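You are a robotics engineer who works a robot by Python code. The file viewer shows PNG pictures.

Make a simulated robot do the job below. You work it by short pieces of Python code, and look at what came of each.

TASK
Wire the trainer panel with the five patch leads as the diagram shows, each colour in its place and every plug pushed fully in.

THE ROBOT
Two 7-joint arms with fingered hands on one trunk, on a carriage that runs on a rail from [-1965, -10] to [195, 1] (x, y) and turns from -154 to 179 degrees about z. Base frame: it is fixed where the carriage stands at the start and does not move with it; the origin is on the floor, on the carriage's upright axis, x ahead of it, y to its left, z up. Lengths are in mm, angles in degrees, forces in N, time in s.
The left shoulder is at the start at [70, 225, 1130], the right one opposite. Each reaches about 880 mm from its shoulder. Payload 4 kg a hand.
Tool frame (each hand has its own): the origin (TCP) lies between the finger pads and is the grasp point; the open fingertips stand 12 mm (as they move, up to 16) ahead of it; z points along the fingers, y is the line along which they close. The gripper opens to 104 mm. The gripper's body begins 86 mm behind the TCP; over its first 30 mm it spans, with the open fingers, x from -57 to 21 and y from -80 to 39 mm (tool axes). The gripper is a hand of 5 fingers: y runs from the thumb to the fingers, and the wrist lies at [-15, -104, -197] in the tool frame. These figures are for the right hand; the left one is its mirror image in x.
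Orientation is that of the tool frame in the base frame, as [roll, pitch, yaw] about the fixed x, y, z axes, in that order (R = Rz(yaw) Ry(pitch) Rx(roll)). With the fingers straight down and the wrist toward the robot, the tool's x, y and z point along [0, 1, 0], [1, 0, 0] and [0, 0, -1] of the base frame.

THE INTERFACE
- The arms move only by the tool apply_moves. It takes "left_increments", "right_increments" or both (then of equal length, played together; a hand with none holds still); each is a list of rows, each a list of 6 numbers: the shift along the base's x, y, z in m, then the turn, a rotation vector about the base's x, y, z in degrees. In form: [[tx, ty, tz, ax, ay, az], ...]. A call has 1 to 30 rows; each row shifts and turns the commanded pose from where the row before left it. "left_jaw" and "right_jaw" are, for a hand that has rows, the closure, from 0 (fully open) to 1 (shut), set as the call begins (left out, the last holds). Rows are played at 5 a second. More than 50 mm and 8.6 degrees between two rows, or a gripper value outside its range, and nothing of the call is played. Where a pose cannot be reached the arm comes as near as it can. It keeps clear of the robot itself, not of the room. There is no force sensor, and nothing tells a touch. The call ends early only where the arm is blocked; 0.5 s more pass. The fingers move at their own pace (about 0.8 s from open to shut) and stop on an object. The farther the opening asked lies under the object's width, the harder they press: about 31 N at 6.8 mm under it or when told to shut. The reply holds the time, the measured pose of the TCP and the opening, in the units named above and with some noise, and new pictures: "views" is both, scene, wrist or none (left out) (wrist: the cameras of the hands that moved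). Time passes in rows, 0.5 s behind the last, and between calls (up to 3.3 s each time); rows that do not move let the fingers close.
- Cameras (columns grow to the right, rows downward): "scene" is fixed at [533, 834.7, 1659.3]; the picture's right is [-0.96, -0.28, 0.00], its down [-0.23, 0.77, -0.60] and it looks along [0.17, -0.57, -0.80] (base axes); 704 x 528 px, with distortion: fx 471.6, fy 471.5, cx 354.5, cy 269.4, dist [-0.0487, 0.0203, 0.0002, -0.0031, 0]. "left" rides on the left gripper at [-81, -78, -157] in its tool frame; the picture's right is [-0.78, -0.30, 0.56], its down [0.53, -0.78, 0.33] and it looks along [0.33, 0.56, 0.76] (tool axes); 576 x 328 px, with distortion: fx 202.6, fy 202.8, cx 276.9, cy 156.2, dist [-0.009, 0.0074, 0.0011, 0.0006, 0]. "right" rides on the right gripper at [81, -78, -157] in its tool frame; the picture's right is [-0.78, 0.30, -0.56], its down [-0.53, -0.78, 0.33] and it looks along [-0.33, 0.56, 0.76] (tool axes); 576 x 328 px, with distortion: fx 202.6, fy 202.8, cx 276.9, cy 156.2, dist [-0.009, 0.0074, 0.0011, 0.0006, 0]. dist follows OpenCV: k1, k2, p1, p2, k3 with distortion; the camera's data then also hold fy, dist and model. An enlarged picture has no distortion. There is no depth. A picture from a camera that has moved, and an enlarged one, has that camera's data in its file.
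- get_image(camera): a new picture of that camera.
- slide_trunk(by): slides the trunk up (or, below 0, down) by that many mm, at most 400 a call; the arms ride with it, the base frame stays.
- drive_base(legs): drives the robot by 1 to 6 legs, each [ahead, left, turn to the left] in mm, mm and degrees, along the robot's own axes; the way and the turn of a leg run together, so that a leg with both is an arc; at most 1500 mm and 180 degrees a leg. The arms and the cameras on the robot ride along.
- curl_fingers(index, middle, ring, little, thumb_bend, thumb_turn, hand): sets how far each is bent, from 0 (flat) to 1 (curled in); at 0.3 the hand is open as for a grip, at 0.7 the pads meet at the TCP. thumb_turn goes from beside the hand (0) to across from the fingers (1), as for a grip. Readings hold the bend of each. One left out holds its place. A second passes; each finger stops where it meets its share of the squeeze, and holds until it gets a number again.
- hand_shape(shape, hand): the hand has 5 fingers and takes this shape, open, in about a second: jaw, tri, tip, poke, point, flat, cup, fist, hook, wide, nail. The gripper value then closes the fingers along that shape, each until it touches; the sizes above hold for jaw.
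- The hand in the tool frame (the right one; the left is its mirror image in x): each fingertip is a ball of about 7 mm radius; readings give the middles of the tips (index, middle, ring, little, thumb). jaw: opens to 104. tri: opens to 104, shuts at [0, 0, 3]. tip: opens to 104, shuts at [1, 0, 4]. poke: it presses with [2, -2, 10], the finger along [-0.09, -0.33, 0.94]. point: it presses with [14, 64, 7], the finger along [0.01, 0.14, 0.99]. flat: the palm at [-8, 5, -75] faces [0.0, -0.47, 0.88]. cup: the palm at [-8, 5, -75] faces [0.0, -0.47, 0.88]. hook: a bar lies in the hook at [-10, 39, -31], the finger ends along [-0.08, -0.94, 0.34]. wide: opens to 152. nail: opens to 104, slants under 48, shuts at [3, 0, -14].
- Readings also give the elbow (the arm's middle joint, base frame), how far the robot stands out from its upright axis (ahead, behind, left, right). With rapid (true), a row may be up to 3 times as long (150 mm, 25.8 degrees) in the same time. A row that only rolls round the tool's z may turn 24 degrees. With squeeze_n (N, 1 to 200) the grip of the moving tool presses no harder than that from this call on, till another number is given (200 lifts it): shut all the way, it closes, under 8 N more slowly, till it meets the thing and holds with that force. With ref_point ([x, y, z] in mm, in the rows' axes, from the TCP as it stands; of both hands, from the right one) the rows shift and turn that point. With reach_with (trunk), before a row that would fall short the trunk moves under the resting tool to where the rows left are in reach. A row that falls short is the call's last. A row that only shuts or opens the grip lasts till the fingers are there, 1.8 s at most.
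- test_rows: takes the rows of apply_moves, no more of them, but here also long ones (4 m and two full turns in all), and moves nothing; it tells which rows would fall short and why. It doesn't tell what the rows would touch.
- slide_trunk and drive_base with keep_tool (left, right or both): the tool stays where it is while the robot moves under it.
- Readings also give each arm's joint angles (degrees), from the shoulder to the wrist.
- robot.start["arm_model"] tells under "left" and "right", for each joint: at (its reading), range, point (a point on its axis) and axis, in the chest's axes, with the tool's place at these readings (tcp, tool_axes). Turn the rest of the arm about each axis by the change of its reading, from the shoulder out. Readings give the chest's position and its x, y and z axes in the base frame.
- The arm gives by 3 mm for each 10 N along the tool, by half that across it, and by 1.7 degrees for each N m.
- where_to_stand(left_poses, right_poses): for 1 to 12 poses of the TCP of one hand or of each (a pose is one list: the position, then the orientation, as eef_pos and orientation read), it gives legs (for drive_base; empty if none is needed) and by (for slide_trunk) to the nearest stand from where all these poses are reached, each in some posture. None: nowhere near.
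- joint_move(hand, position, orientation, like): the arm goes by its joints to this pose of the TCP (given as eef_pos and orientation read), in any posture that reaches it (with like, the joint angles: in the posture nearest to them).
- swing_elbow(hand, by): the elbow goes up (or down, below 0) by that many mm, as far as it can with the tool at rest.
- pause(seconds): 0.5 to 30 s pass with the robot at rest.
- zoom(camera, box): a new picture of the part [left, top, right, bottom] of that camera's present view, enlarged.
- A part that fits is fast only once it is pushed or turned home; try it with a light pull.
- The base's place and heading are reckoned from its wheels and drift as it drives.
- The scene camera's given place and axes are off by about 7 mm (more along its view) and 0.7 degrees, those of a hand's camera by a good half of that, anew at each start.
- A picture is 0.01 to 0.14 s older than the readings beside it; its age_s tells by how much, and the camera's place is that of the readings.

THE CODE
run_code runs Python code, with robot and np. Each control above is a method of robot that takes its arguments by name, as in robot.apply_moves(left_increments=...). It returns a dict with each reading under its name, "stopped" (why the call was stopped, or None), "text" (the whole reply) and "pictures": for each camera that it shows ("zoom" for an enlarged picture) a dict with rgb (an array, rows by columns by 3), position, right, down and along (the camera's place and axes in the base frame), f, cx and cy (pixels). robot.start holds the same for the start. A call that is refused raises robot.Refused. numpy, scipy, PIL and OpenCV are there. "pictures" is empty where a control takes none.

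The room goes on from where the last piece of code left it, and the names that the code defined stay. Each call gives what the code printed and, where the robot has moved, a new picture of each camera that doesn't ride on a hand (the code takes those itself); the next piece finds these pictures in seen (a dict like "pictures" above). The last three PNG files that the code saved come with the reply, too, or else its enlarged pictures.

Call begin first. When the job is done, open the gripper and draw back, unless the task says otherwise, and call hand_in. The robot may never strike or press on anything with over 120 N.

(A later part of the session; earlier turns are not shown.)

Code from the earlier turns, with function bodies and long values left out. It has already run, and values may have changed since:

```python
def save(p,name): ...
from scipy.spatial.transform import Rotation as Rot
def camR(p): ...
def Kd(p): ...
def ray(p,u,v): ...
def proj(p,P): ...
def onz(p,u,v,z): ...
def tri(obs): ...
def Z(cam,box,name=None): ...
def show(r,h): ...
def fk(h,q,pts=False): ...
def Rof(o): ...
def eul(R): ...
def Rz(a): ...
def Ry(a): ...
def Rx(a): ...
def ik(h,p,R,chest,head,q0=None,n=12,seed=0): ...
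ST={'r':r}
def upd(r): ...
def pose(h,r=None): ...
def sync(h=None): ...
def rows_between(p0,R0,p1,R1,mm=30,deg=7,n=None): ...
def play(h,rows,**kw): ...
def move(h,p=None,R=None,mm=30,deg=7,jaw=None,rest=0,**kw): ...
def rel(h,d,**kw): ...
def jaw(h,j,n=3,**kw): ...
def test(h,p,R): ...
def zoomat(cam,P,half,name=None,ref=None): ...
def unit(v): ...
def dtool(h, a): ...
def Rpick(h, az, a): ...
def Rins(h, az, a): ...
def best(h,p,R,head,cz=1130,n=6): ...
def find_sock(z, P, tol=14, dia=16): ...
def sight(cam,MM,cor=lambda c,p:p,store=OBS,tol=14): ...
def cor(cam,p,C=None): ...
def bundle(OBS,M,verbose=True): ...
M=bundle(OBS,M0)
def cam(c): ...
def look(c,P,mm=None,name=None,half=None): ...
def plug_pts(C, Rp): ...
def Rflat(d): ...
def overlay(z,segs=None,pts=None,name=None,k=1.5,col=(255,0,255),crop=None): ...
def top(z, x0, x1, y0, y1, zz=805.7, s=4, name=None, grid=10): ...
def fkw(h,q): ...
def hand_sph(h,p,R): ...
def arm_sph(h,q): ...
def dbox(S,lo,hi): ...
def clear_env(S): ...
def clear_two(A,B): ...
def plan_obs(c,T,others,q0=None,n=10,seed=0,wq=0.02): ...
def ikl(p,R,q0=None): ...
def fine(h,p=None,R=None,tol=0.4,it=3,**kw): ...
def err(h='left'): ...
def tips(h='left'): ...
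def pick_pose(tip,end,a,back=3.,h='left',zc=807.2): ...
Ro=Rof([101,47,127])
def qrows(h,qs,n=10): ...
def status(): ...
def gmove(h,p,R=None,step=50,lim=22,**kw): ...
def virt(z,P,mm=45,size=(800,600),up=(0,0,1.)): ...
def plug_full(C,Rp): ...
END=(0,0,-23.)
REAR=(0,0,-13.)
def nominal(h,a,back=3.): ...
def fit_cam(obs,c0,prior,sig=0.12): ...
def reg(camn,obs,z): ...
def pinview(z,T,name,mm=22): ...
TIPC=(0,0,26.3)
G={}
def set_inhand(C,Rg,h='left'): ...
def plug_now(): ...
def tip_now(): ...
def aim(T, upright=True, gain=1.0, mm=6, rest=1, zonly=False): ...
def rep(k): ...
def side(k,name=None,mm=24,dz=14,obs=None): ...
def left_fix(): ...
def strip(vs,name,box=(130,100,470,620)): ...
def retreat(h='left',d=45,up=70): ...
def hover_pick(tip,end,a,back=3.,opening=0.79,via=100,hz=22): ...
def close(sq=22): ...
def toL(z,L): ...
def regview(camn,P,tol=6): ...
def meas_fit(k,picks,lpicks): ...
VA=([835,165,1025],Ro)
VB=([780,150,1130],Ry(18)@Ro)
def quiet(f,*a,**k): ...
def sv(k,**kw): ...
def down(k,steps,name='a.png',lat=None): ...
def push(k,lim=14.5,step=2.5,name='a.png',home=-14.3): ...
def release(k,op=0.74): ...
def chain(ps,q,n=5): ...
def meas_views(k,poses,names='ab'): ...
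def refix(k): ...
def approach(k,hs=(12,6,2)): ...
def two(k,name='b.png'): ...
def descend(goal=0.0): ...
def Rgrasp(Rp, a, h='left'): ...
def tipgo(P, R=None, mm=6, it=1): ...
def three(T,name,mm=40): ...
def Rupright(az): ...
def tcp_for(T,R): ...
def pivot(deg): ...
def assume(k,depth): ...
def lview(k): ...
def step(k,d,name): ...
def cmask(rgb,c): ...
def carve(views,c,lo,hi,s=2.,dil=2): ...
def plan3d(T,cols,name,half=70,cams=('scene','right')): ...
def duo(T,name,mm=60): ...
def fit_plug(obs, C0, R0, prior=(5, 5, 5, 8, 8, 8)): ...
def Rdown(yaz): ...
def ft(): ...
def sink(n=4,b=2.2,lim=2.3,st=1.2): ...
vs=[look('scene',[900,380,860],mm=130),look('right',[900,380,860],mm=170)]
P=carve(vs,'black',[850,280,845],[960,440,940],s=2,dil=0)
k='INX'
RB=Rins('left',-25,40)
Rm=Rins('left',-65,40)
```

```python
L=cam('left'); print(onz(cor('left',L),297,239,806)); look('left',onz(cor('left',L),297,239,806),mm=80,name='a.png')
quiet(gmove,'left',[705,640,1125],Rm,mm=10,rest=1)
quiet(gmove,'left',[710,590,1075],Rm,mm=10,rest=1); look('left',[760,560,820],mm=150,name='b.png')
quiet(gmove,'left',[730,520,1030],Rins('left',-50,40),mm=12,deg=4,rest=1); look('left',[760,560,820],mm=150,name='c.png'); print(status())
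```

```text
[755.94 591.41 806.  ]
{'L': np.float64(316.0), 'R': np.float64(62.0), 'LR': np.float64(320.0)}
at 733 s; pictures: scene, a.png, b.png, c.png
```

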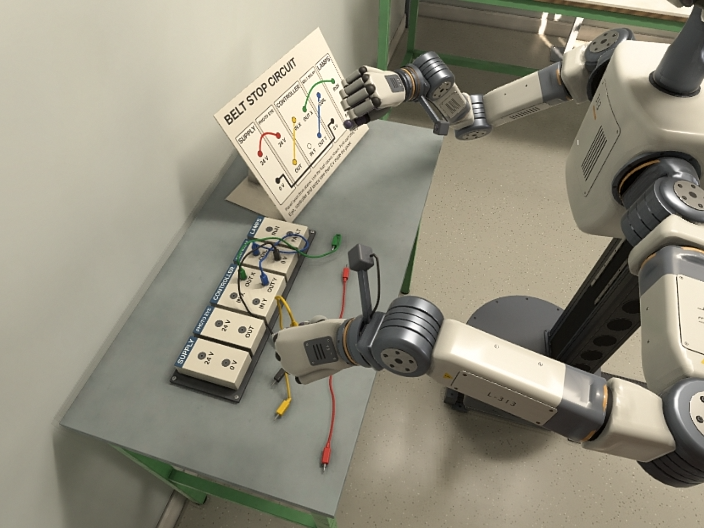

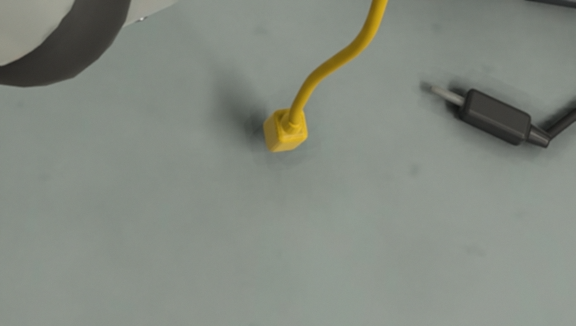

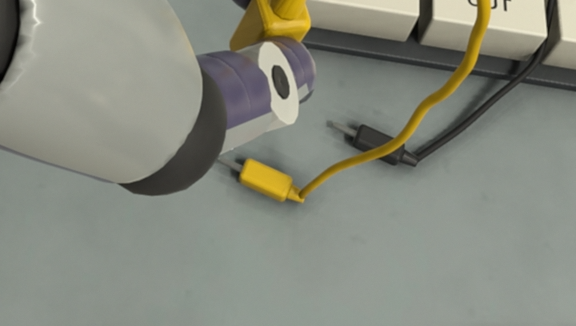

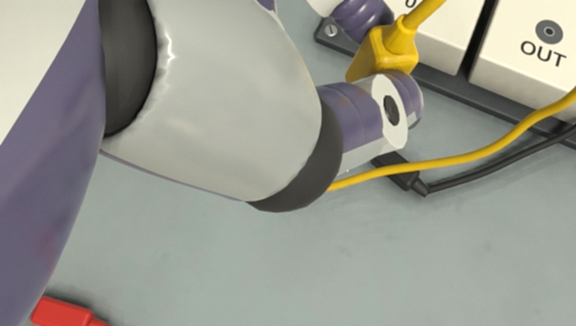

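```python
def cord3(col,lo,hi,cams=('scene','right'),T=None,mm=(170,220),s=3,name=None):
    T=(np.array(lo)+np.array(hi))/2 if T is None else T
    vs=[look(c,T,mm=m) for c,m in zip(cams,mm)]; P=carve(vs,col,lo,hi,s=s,dil=0); done=[]
    for p in P:
        if all(np.linalg.norm(p-q)>18 for q in done): done.append(p)
    print([tuple(int(x) for x in p) for p in done]); return vs
quiet(gmove,'left',[850,490,1000],Rins('left',-15,40),mm=12,deg=4,rest=1); print(status(),ST['r']['left_width'],ft())
vs=cord3('yellow',[740,350,803],[1000,620,1080]); save(vs[0],'a.png'); save(virt(vs[1],[870,480,930],170),'b.png'); save(cam('left'),'c.png')
```

```text
{'L': np.float64(285.0), 'R': np.float64(65.0), 'LR': np.float64(207.0)} 8.6 [ -1.    9.9   4.6   0.1 -13.5   3. ]
[(800, 530, 827), (815, 524, 836), (830, 515, 842), (845, 509, 851), (854, 485, 1016), (860, 506, 863), (860, 521, 977), (866, 485, 1031), (872, 503, 878), (872, 518, 1004), (878, 515, 1022), (881, 455, 953), (881, 497, 893), (884, 458, 971), (884, 482, 1022), (887, 464, 989), (887, 500, 1028), (890, 473, 1007), (890, 491, 908), (899, 488, 926), (902, 485, 995), (902, 488, 944), (905, 488, 962)]
at 737 s; pictures: scene, a.png, b.png, c.png
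```

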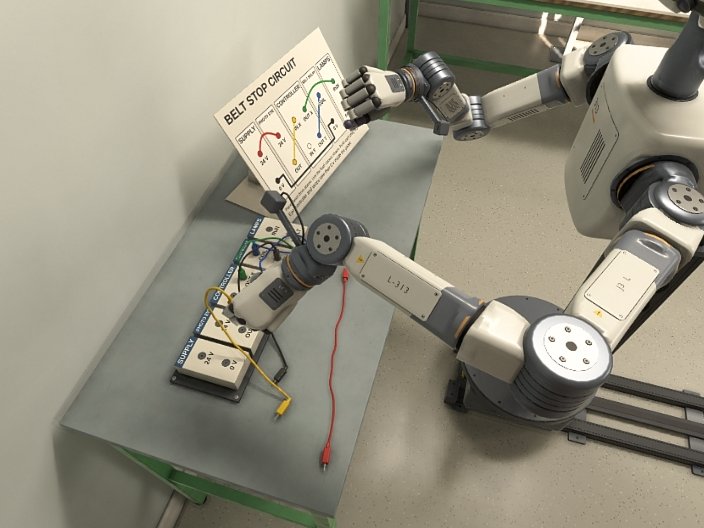

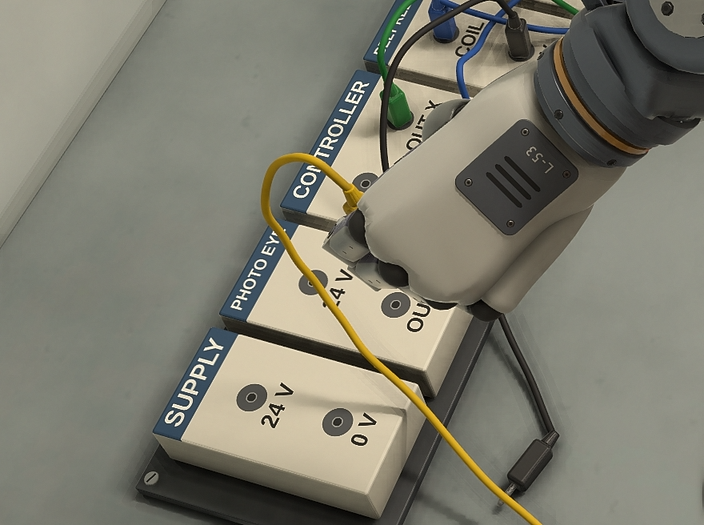

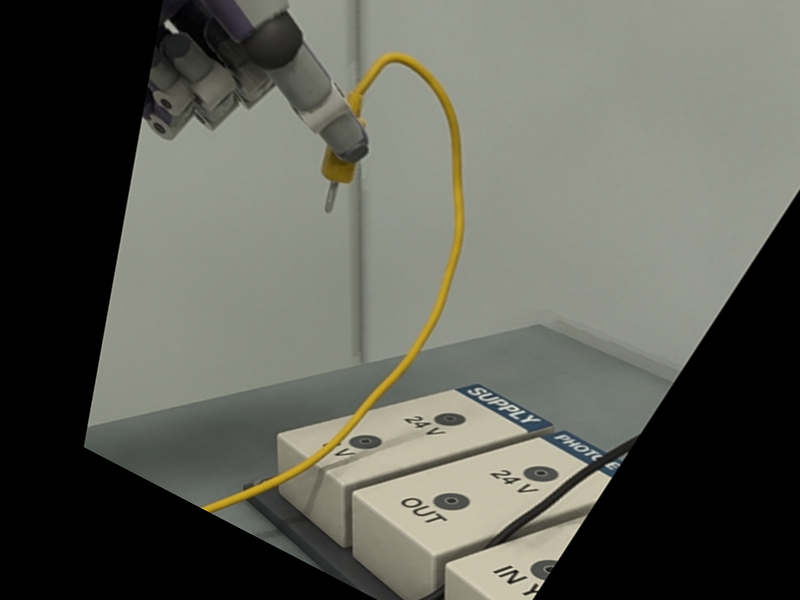

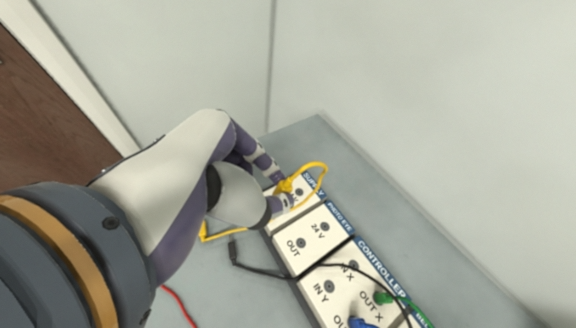

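```python
quiet(gmove,'left',tcp_for(M[k]+[12,5,75],RB),RB,mm=12,deg=4,rest=1); print(status(),ST['r']['left_width'],ft())
meas_views(k,[(None,None),VA]); print(status())
```

```text
{'L': np.float64(203.0), 'R': np.float64(63.0), 'LR': np.float64(144.0)} 8.6 [ -1.    9.9   4.6   0.1 -13.5   3. ]
right 5 reg [ 0.26  0.19  0.39 -0.04  0.06 -0.08] 0.05
left 1 reg [-0.19  0.6  -0.32 -0.06 -0.02  0.  ] 0.0
right 4 reg [-0.44  1.13  0.18  0.02  0.03 -0.07] 0.06
left 1 reg [-0.22  0.55 -0.31 -0.05 -0.02  0.  ] 0.0
{'L': np.float64(204.0), 'R': np.float64(54.0), 'LR': np.float64(129.0)}
at 744 s; pictures: scene, a.png, b.png, c.png
```

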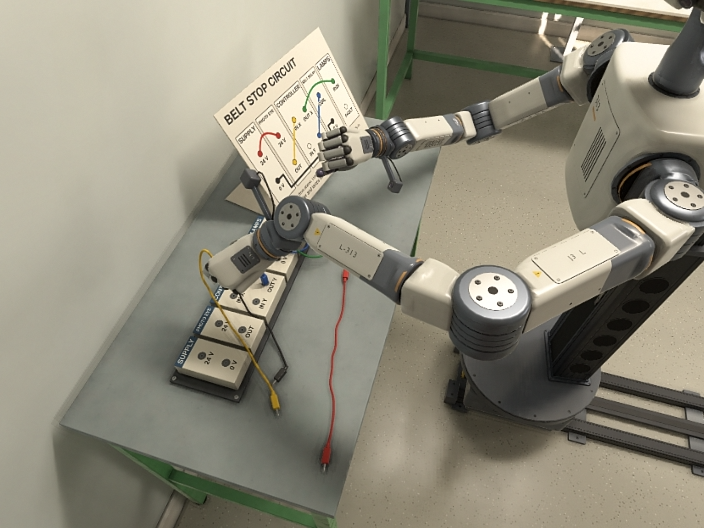

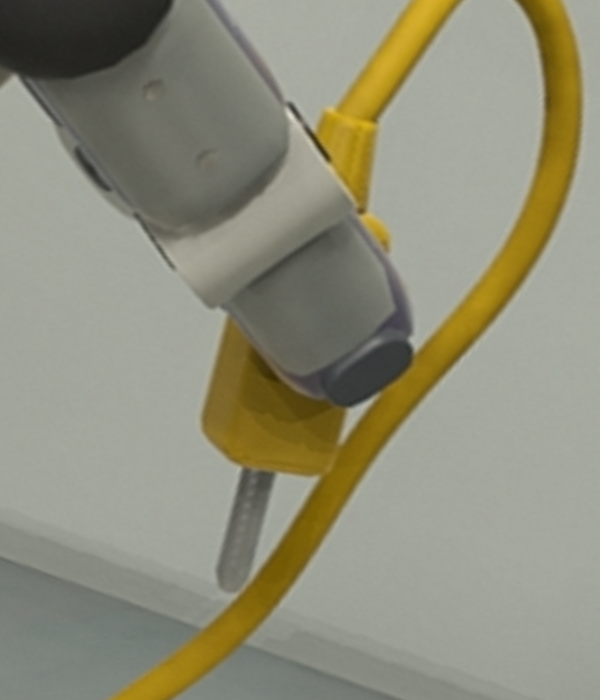

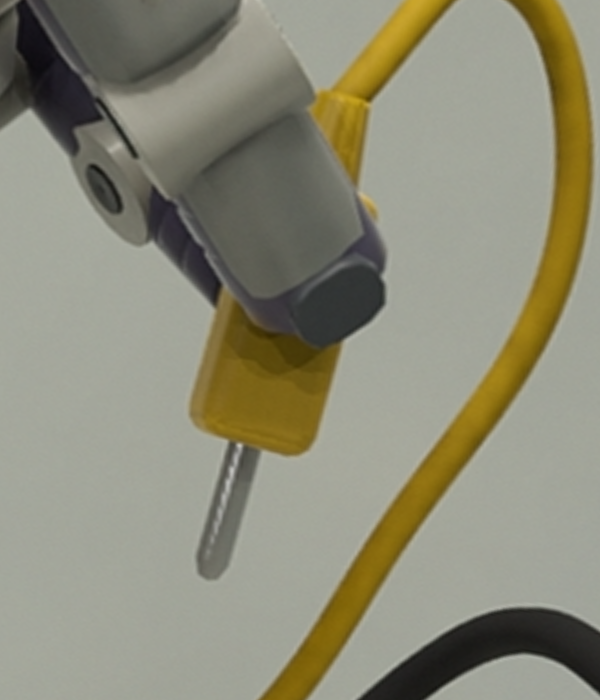

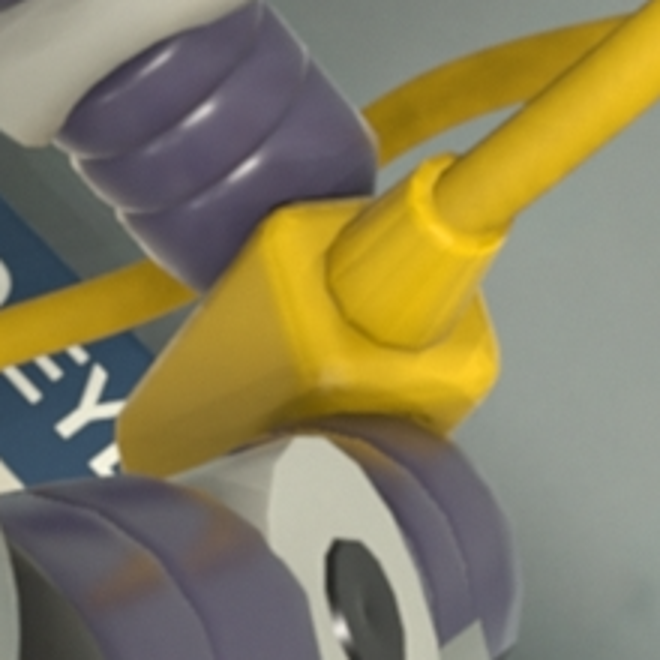

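```python
meas_fit(k,[[(232,578,TIPC),(349,117,END)],[(211,564,TIPC),(342,97,END)]],[(461,203,END),(400,282,REAR)])
d=G['R'][:,2]; print('a',np.degrees(np.arctan2(d[0],d[2])),d,'centre in tool',G['C'], 'offset of grip from axis', G['R'].T@(np.array(ST['r']['left_fingertips'])[[0,4]].mean(0)-G['C']))
```

```text
res [0.62 0.5  0.91 0.43 0.39 0.75]
tip [-0.83 11.26 76.8 ] tilt [-12.41   8.12] cmd err [-4.36  2.88  2.47] w 10.7
a 54.85052404080113 [0.82 0.04 0.58] centre in tool [ 2.04 -1.85  7.5 ] offset of grip from axis [ 1.63 -0.38 -4.4 ]
at 744 s; pictures: a.png
```

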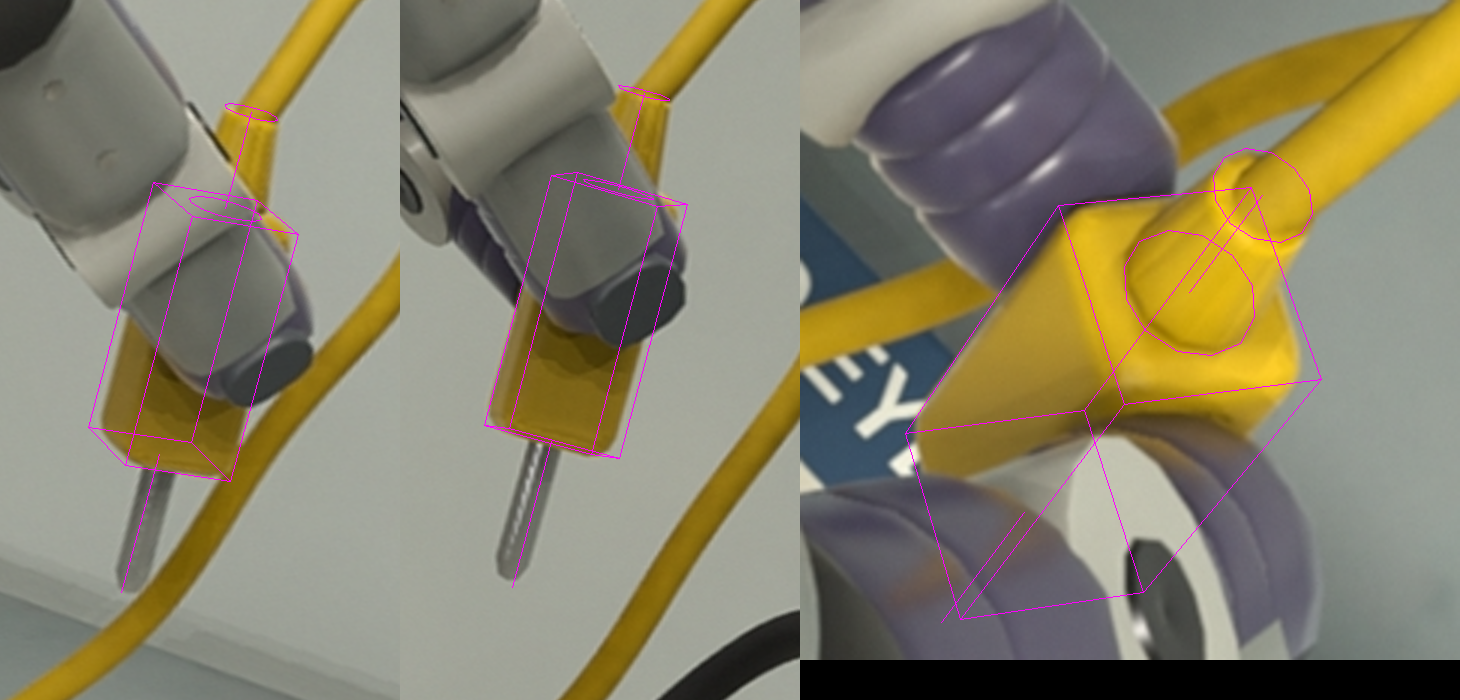

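```python
Ru=Rupright(-25); R5=Rot.from_rotvec(Rot.from_matrix(Ru@RB.T).as_rotvec()*0.65).as_matrix()@RB
quiet(gmove,'left',tcp_for(M[k]+[10,3,55],R5)-err()[0],R5,mm=8,deg=3,rest=1); rep(k)
quiet(gmove,'left',tcp_for(M[k]+[5,2,22],R5)-err()[0],R5,mm=6,deg=3,rest=1); rep(k); print(status(),ft())
z,G['oR']=regview('right',M[k]+[0,0,20],7); save(virt(z,M[k]+[0,0,25],60),'a.png'); look('left',M[k],mm=90,name='b.png'); look('scene',M[k],mm=90,name='c.png')
```

```text
tip [10.39  2.39 56.57] tilt [-4.43  2.62] cmd err [-3.95  2.39  4.03] w 9.1
tip [ 5.19  1.89 21.27] tilt [-4.43  2.62] cmd err [-3.74  2.41  3.29] w 11.7
{'L': np.float64(133.0), 'R': np.float64(54.0), 'LR': np.float64(132.0)} [ -1.2   9.6   2.9  -1.9 -13.1   2.9]
right 5 reg [-0.35  1.04  0.3   0.01  0.02 -0.07] 0.03
at 748 s; pictures: scene, a.png, b.png, c.png
```

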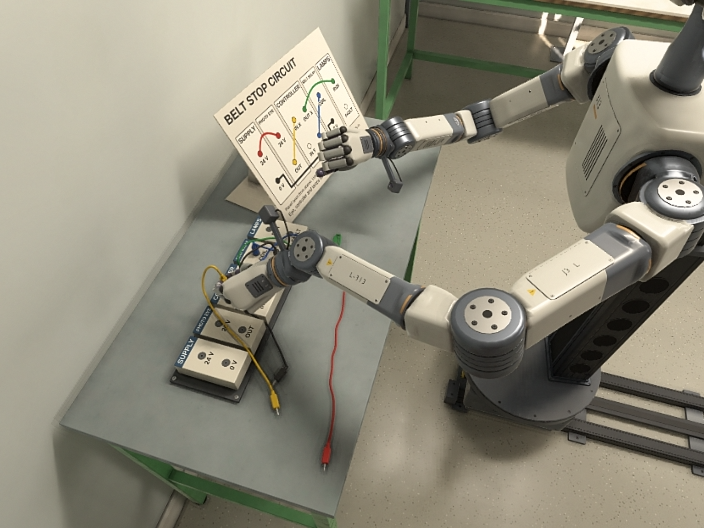

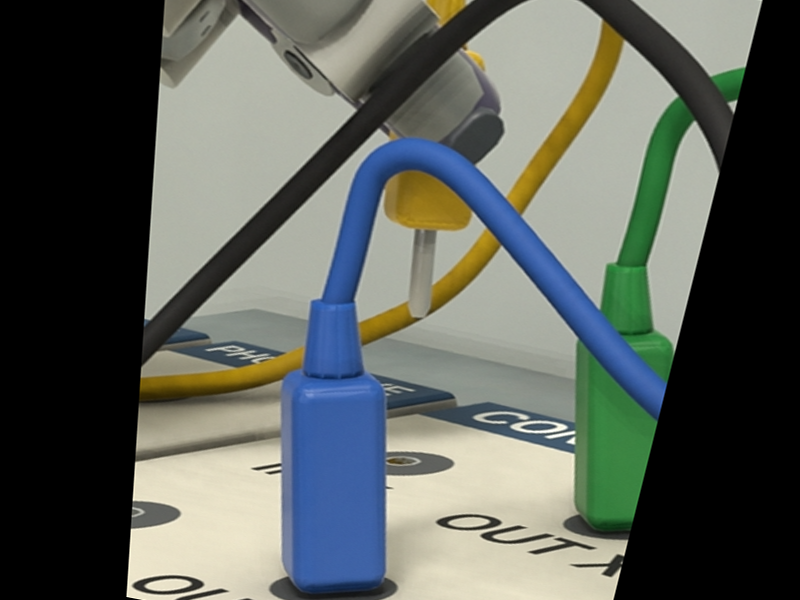

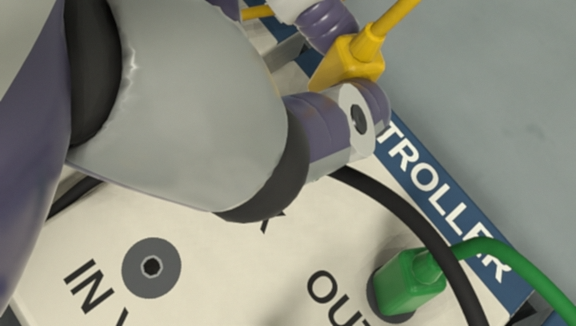

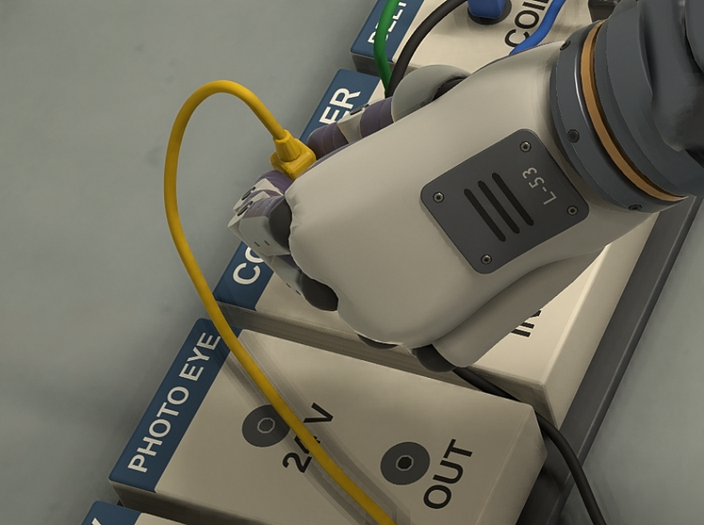

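```python
VA2=([843,153,1025],Ro)
meas_views(k,[VB,VA2]); print(status(),ft())
```

```text
right 3 reg [0.62 0.2  0.05 0.06 0.04 0.01] 0.02
left 1 reg [-0.18 -0.07 -0.01  0.   -0.01  0.01] 0.0
right 5 reg [ 0.24  0.86  0.3  -0.06  0.08 -0.09] 0.04
left 1 reg [-0.17 -0.06 -0.01  0.   -0.01  0.01] 0.0
{'L': np.float64(139.0), 'R': np.float64(58.0), 'LR': np.float64(145.0)} [ -1.2   9.6   2.9  -1.9 -13.1   2.9]
at 754 s; pictures: scene, a.png, b.png, c.png
```

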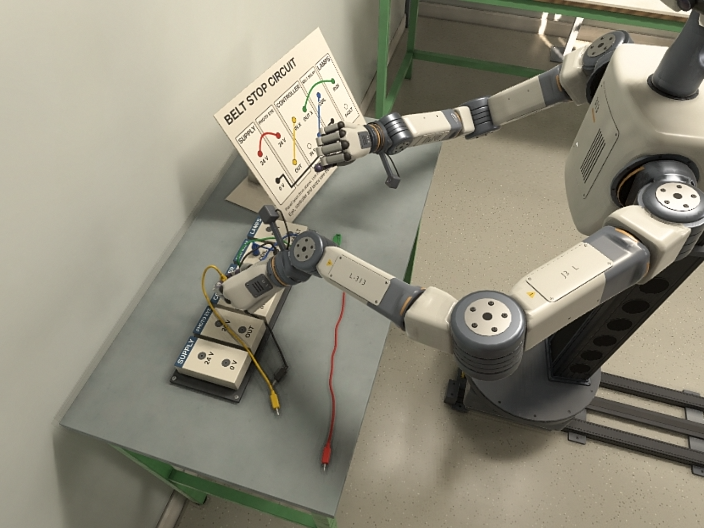

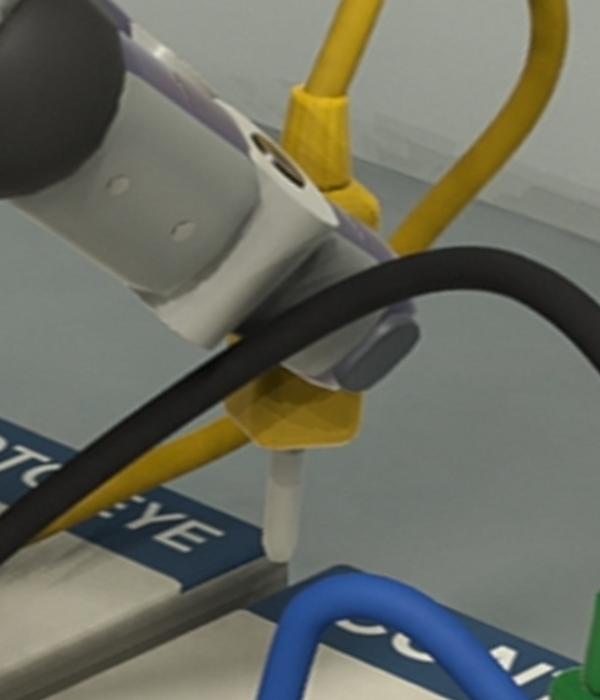

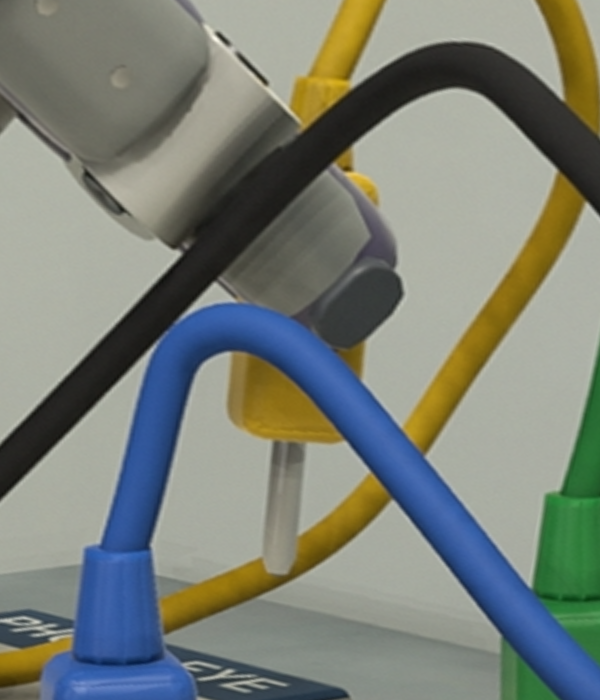

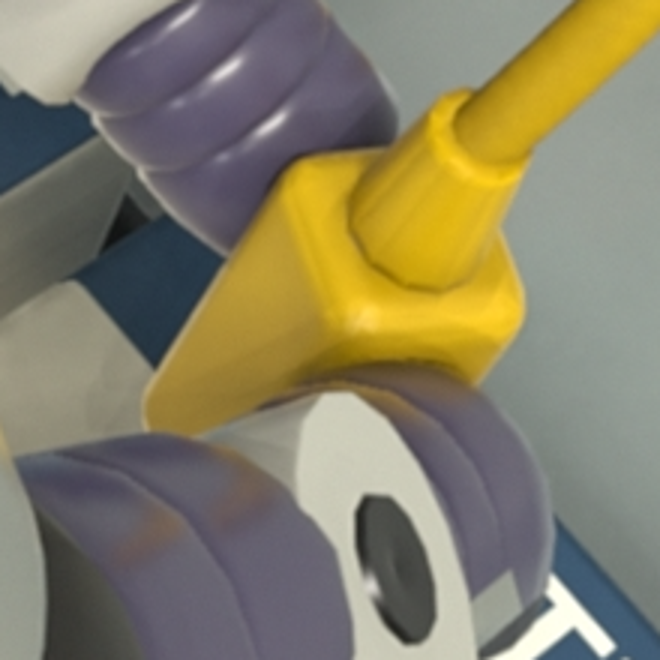

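```python
meas_fit(k,[[(280,548,TIPC),(319,93,END)],[(280,559,TIPC),(322,80,END)]],[(481,136,END),(424,222,REAR)])
d=G['R'][:,2]; print('a',np.degrees(np.arctan2(d[0],d[2])),d,'offset of grip from axis', G['R'].T@(np.array(ST['r']['left_fingertips'])[[0,4]].mean(0)-G['C']))
C,Rg=plug_now(); zs=look('scene',C); overlay(virt(zs,C+[0,0,10],25,size=(600,600)),plug_full(C,Rg),None,'b.png',k=1)
```

```text
res [0.37 0.42 0.65 0.25 0.25 0.76]
tip [ 6.02  2.88 20.45] tilt [-4.3   2.51] cmd err [-3.74  2.31  3.29] w 11.7
a 54.68200434043067 [0.82 0.04 0.58] offset of grip from axis [ 1.98 -1.04 -6.38]
at 754 s; pictures: a.png, b.png
```

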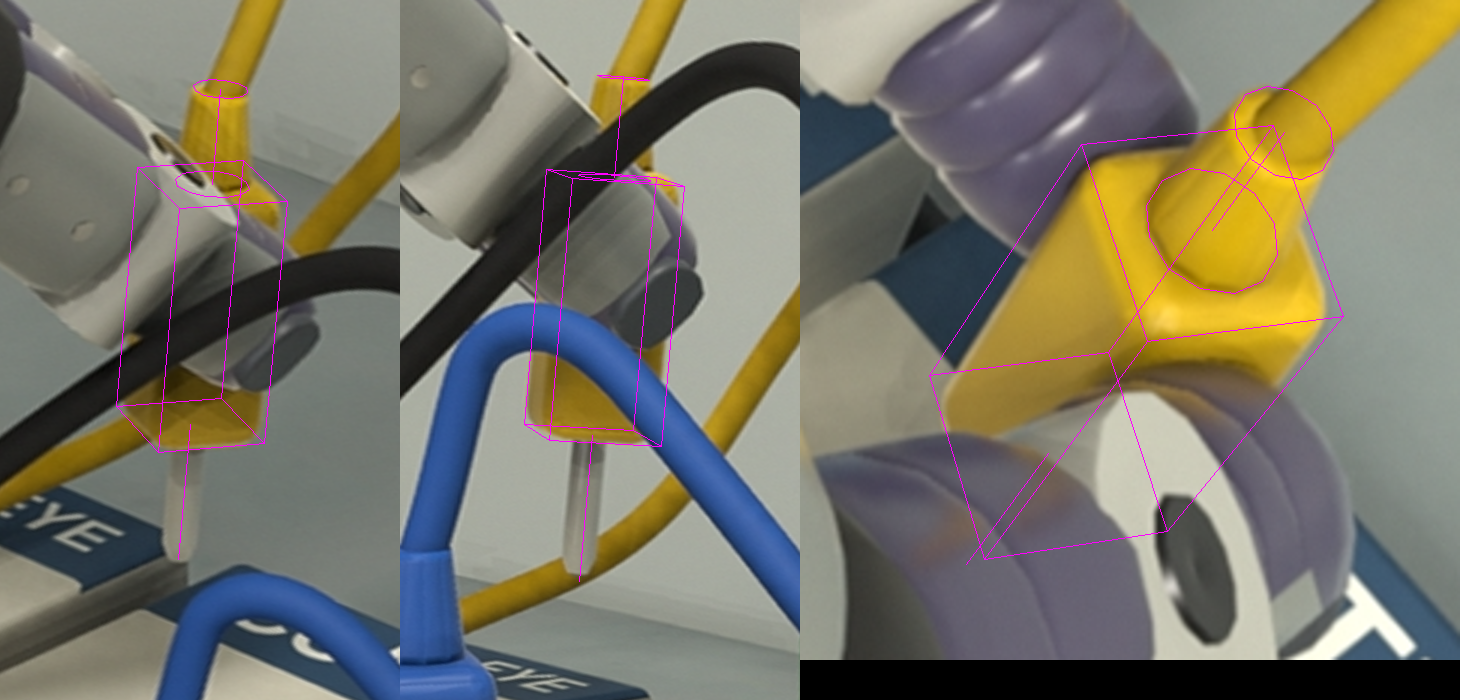

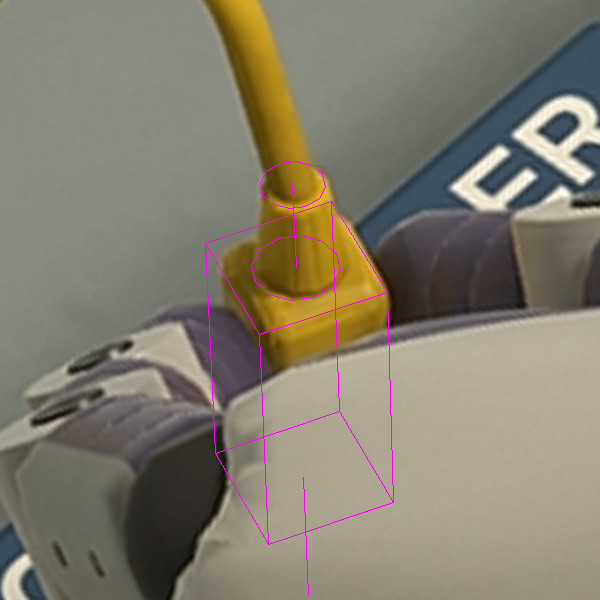

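```python
approach(k,hs=(14,7,2.5)); print(status(),ft()); P=np.array(ST['r']['left_fingertips'])@pose('left')[1].T+pose('left')[0]; print(P-M[k])
```

```text
1 tip [ 0.11 -0.35 14.89] tilt [-0.11  0.15] cmd err [-3.5   0.86  3.77] w 11.7
0 tip [-1.02  0.89  7.42] tilt [-0.03  0.21] cmd err [-4.1   1.3   3.26] w 11.7
1 tip [ 0.44 -0.41  1.43] tilt [-0.14  0.14] cmd err [-5.72  1.49  2.67] w 11.7
{'L': np.float64(120.0), 'R': np.float64(58.0), 'LR': np.float64(157.0)} [ -1.2   9.6   2.9  -1.9 -13.1   2.9]
[[  1.12   8.97  34.3 ]
 [-53.46  21.01  62.02]
 [-69.4   25.01  53.15]
 [-79.46  29.42  45.99]
 [ -7.66 -11.93  35.59]]
at 756 s; pictures: scene, b.png
```

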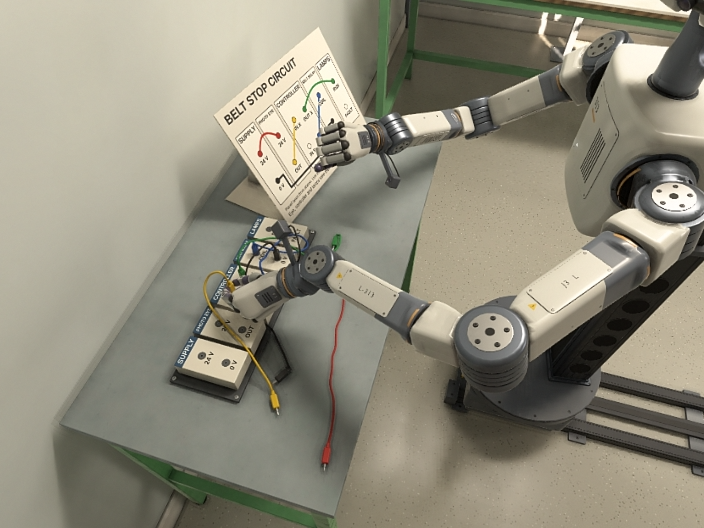

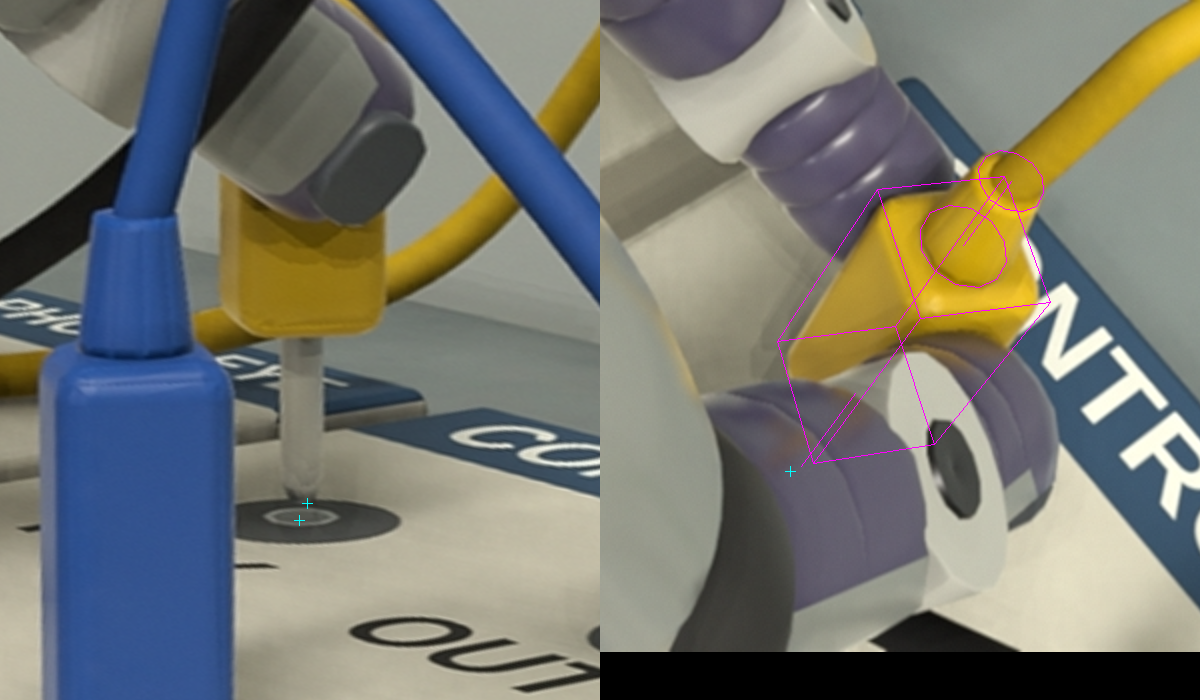

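```python
step(k,[0,0,-3],'a.png'); step(k,[0,0,-2.7],'b.png')
```

```text
tip [ 2.34 -0.41  0.73] tilt [-0.14  0.14] cmd err [-3.82  1.49  4.97] w 11.7
[ -1.2   9.6   2.9  -1.9 -13.1   2.9]
tip [ 1.7   0.67 -1.76] tilt [-0.04  0.11] cmd err [-4.52  2.59  5.17] w 10.7
[ -1.9   9.2   3.   -1.3 -11.5   1.8]
at 758 s; pictures: scene, a.png, b.png
```

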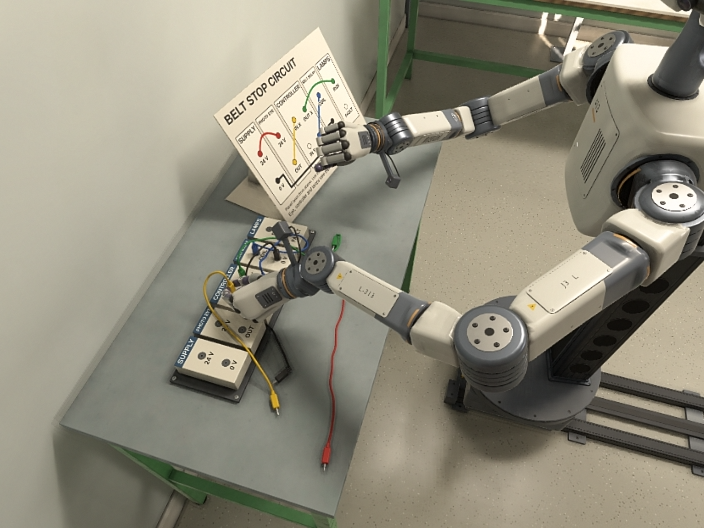

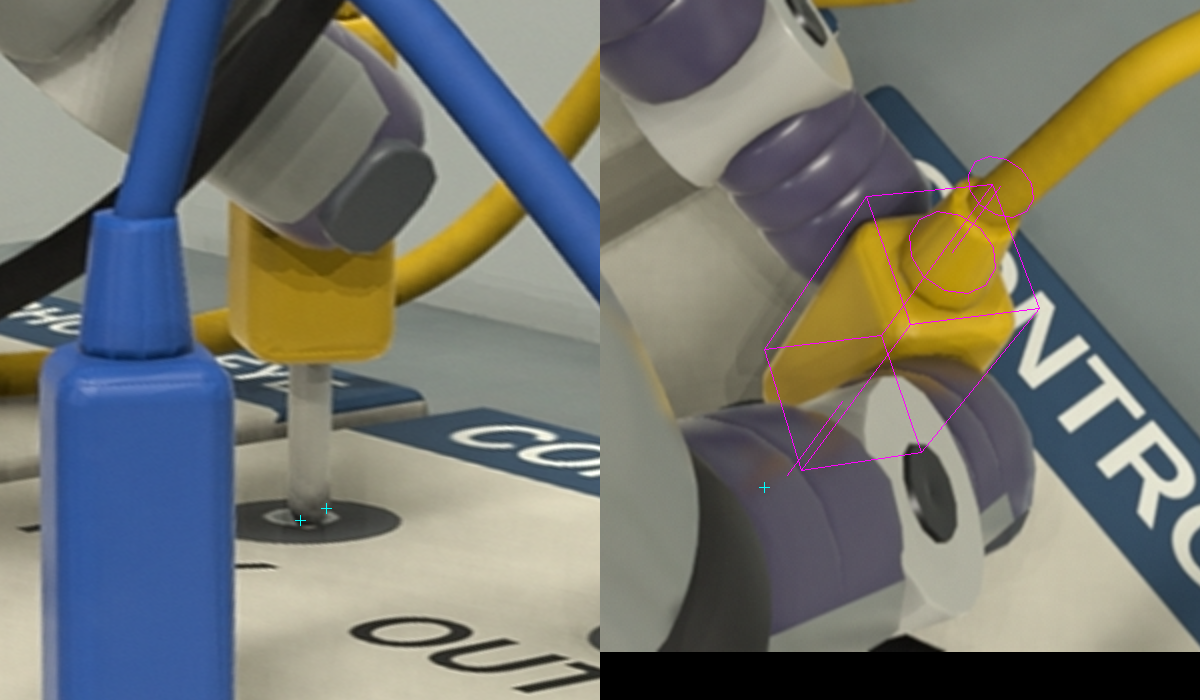

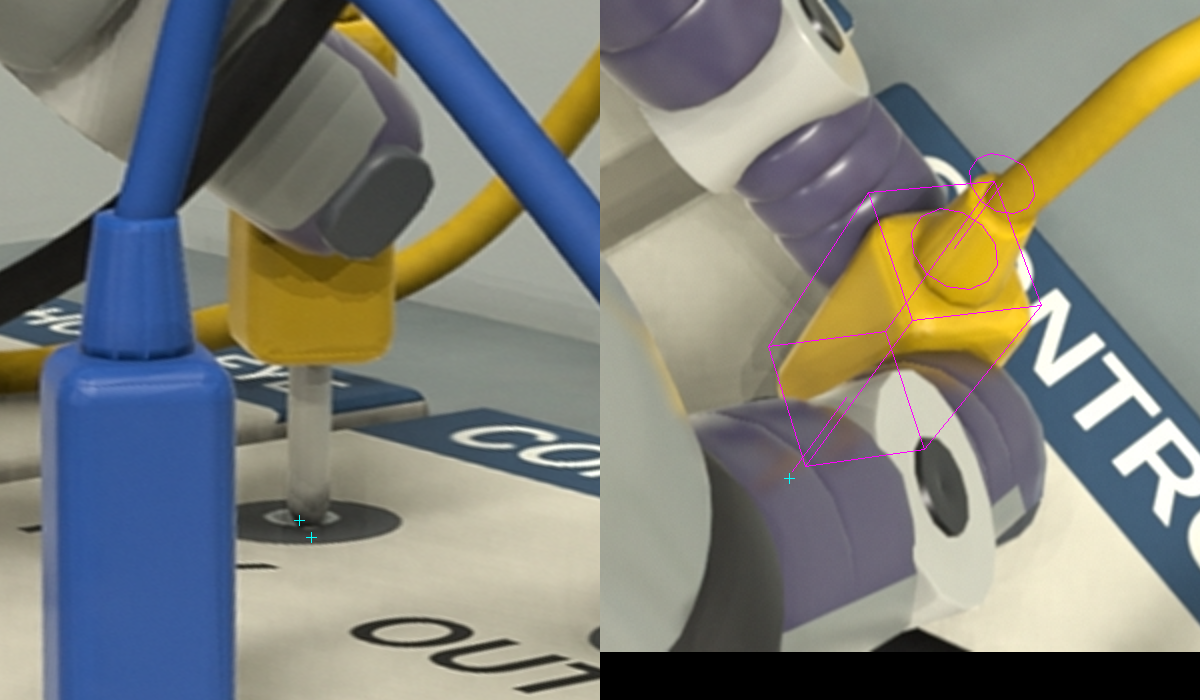

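```python
quiet(rel,'left',[0,0,4],mm=2,rest=1); v1=sv(k); quiet(rel,'left',[0.2,1.6,0],mm=2,rest=1); v2=sv(k); rep(k)
quiet(rel,'left',[0,0,-2],mm=1,rest=1); v3=sv(k); rep(k); quiet(rel,'left',[0,0,-2],mm=1,rest=1); v4=sv(k); rep(k); strip([v1,v2,v3,v4],'a.png')
```

```text
tip [ 2.42  2.32 -0.17] tilt [-0.18  0.03] cmd err [-3.92  2.69  2.77] w 8.0
tip [ 3.22  1.52 -1.97] tilt [-0.18  0.03] cmd err [-3.12  1.89  2.97] w 8.1
tip [ 2.17  1.41 -3.96] tilt [-0.09 -0.  ] cmd err [-4.22  1.79  2.97] w 8.1
at 761 s; pictures: scene, a.png
```

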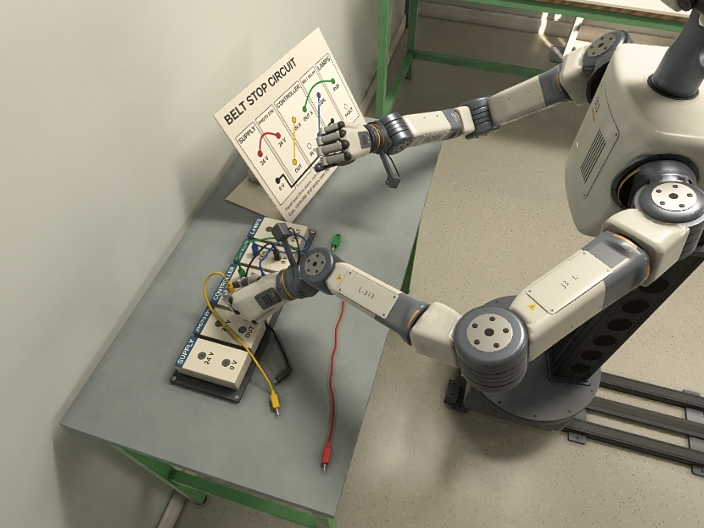

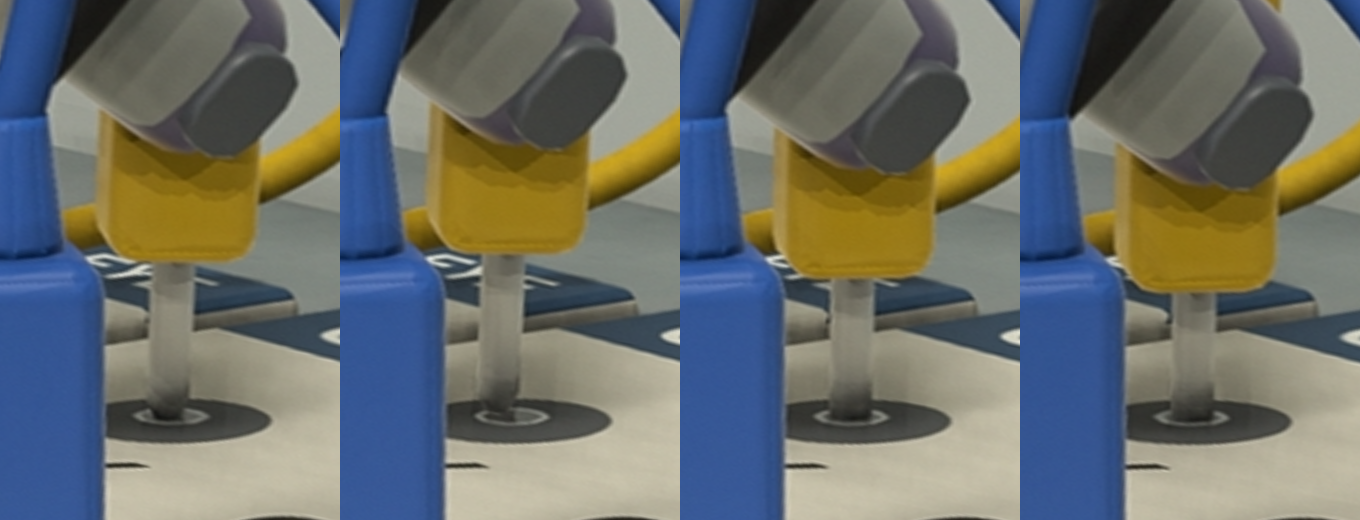

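```python
quiet(rel,'left',[0,0,-1.5],mm=1,rest=1); vs=[sv(k)]
for i in range(3):
    pivot(3.5); vs.append(sv(k)); print(ST['r']['left_width'],ft(),err()[0])
strip(vs,'a.png'); assume(k,4.5); lview(k); two(k)
```

```text
6.5 [ -1.4   9.6   4.4  -0.1 -11.7   2.9] [-4.92  2.33  3.58]
6.6 [ -1.1   9.3   3.9  -0.1 -12.5   2.7] [-5.33  2.17  3.29]
6.6 [ -1.1   9.3   3.9   0.1 -12.    2.5] [-5.75  2.32  2.91]
at 766 s; pictures: scene, a.png, b.png
```

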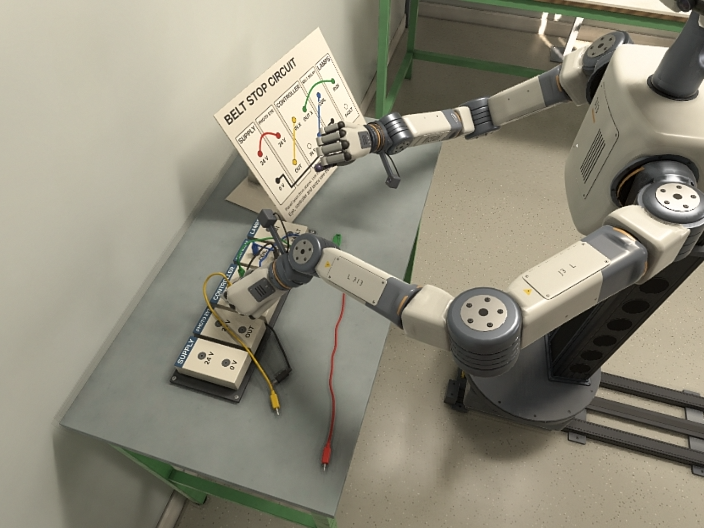

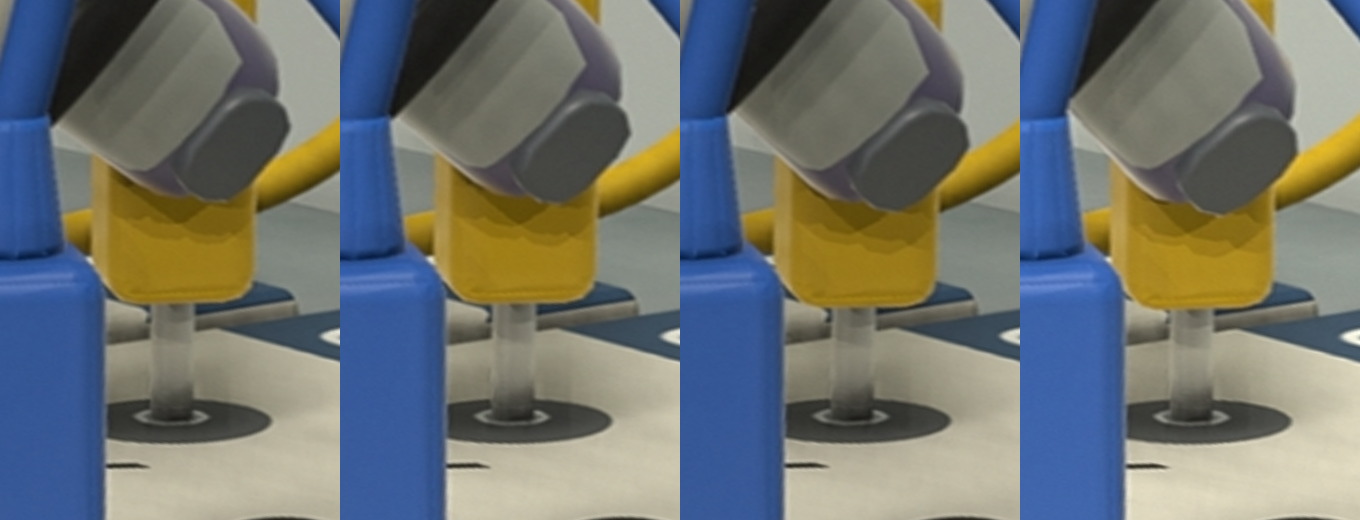

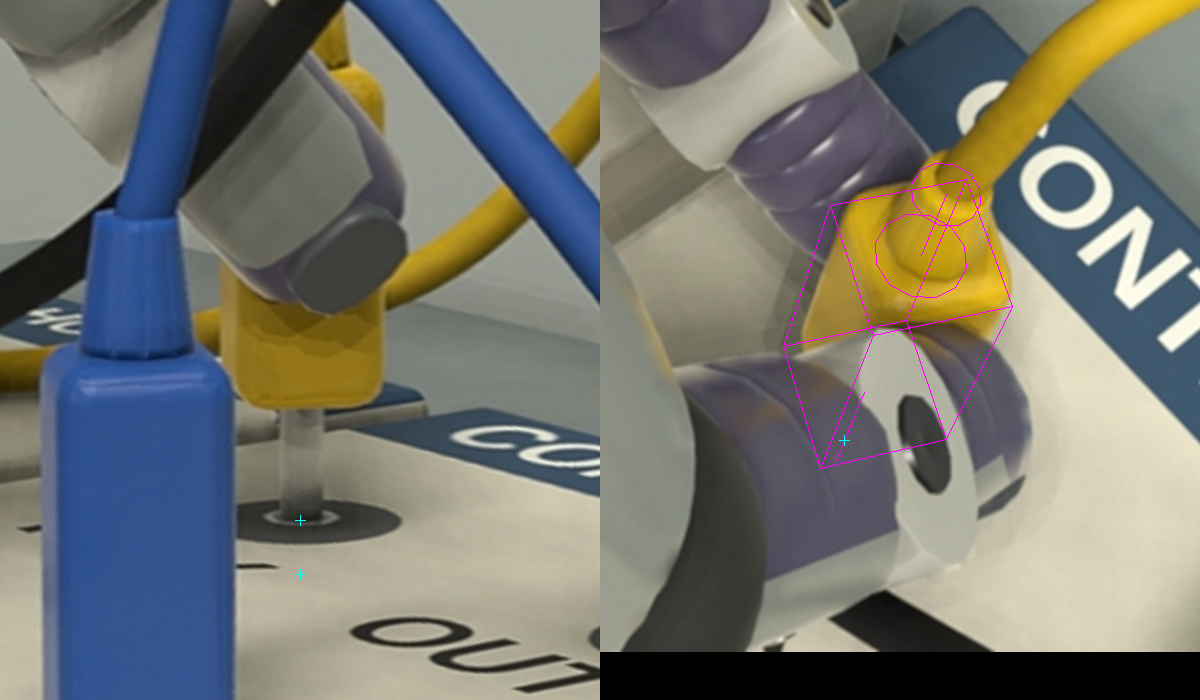

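```python
def gripok():
    f=ft(); return abs(f[0]-f[3])<6.5 and f[1]-f[4]>16.5
def push(k,lim=14.5,step=2.5,name='a.png',home=-14.3,n=16):
    vs=[]; last=(tip_now()-M[k])[2]
    for i in range(n):
        r=quiet(rel,'left',[0,0,-step],mm=1.25,rest=1); rep(k); vs.append(sv(k)); d=(tip_now()-M[k])[2]; e=err()[0]
        if not gripok(): print('GRIP SHIFTED'); break
        if r['stopped'] or e[2]>lim or np.linalg.norm((tip_now()-M[k])[:2])>4: print('limit',r['stopped']); break
        if last<home and last-d<0.7 and e[2]>8: print('bottomed'); break
        last=d
    print(ft()); strip(vs[-4:],name)
jaw('left',1.0,n=3,squeeze_n=21); print(ST['r']['left_width'],ft(),gripok())
if gripok(): push(k,lim=15,home=-15,n=4)
lview(k); two(k)
```

```text
4.0 [ -1.1   9.3   3.9   0.1 -12.    2.5] True
tip [ 0.35  0.48 -4.99] tilt [ 0.09 -0.04] cmd err [-5.45  2.82  4.91] w 4.0
tip [ 1.55  0.68 -6.19] tilt [ 0.09 -0.04] cmd err [-4.25  3.02  6.21] w 3.9
tip [ 1.64  0.84 -7.68] tilt [0.24 0.06] cmd err [-4.25  3.12  7.21] w 3.9
tip [ 1.26 -0.13 -7.08] tilt [0.27 0.12] cmd err [-4.65  2.12 10.31] w 3.9
[ -1.1   9.3   3.9   0.1 -12.    2.5]
at 769 s; pictures: scene, a.png, b.png
```

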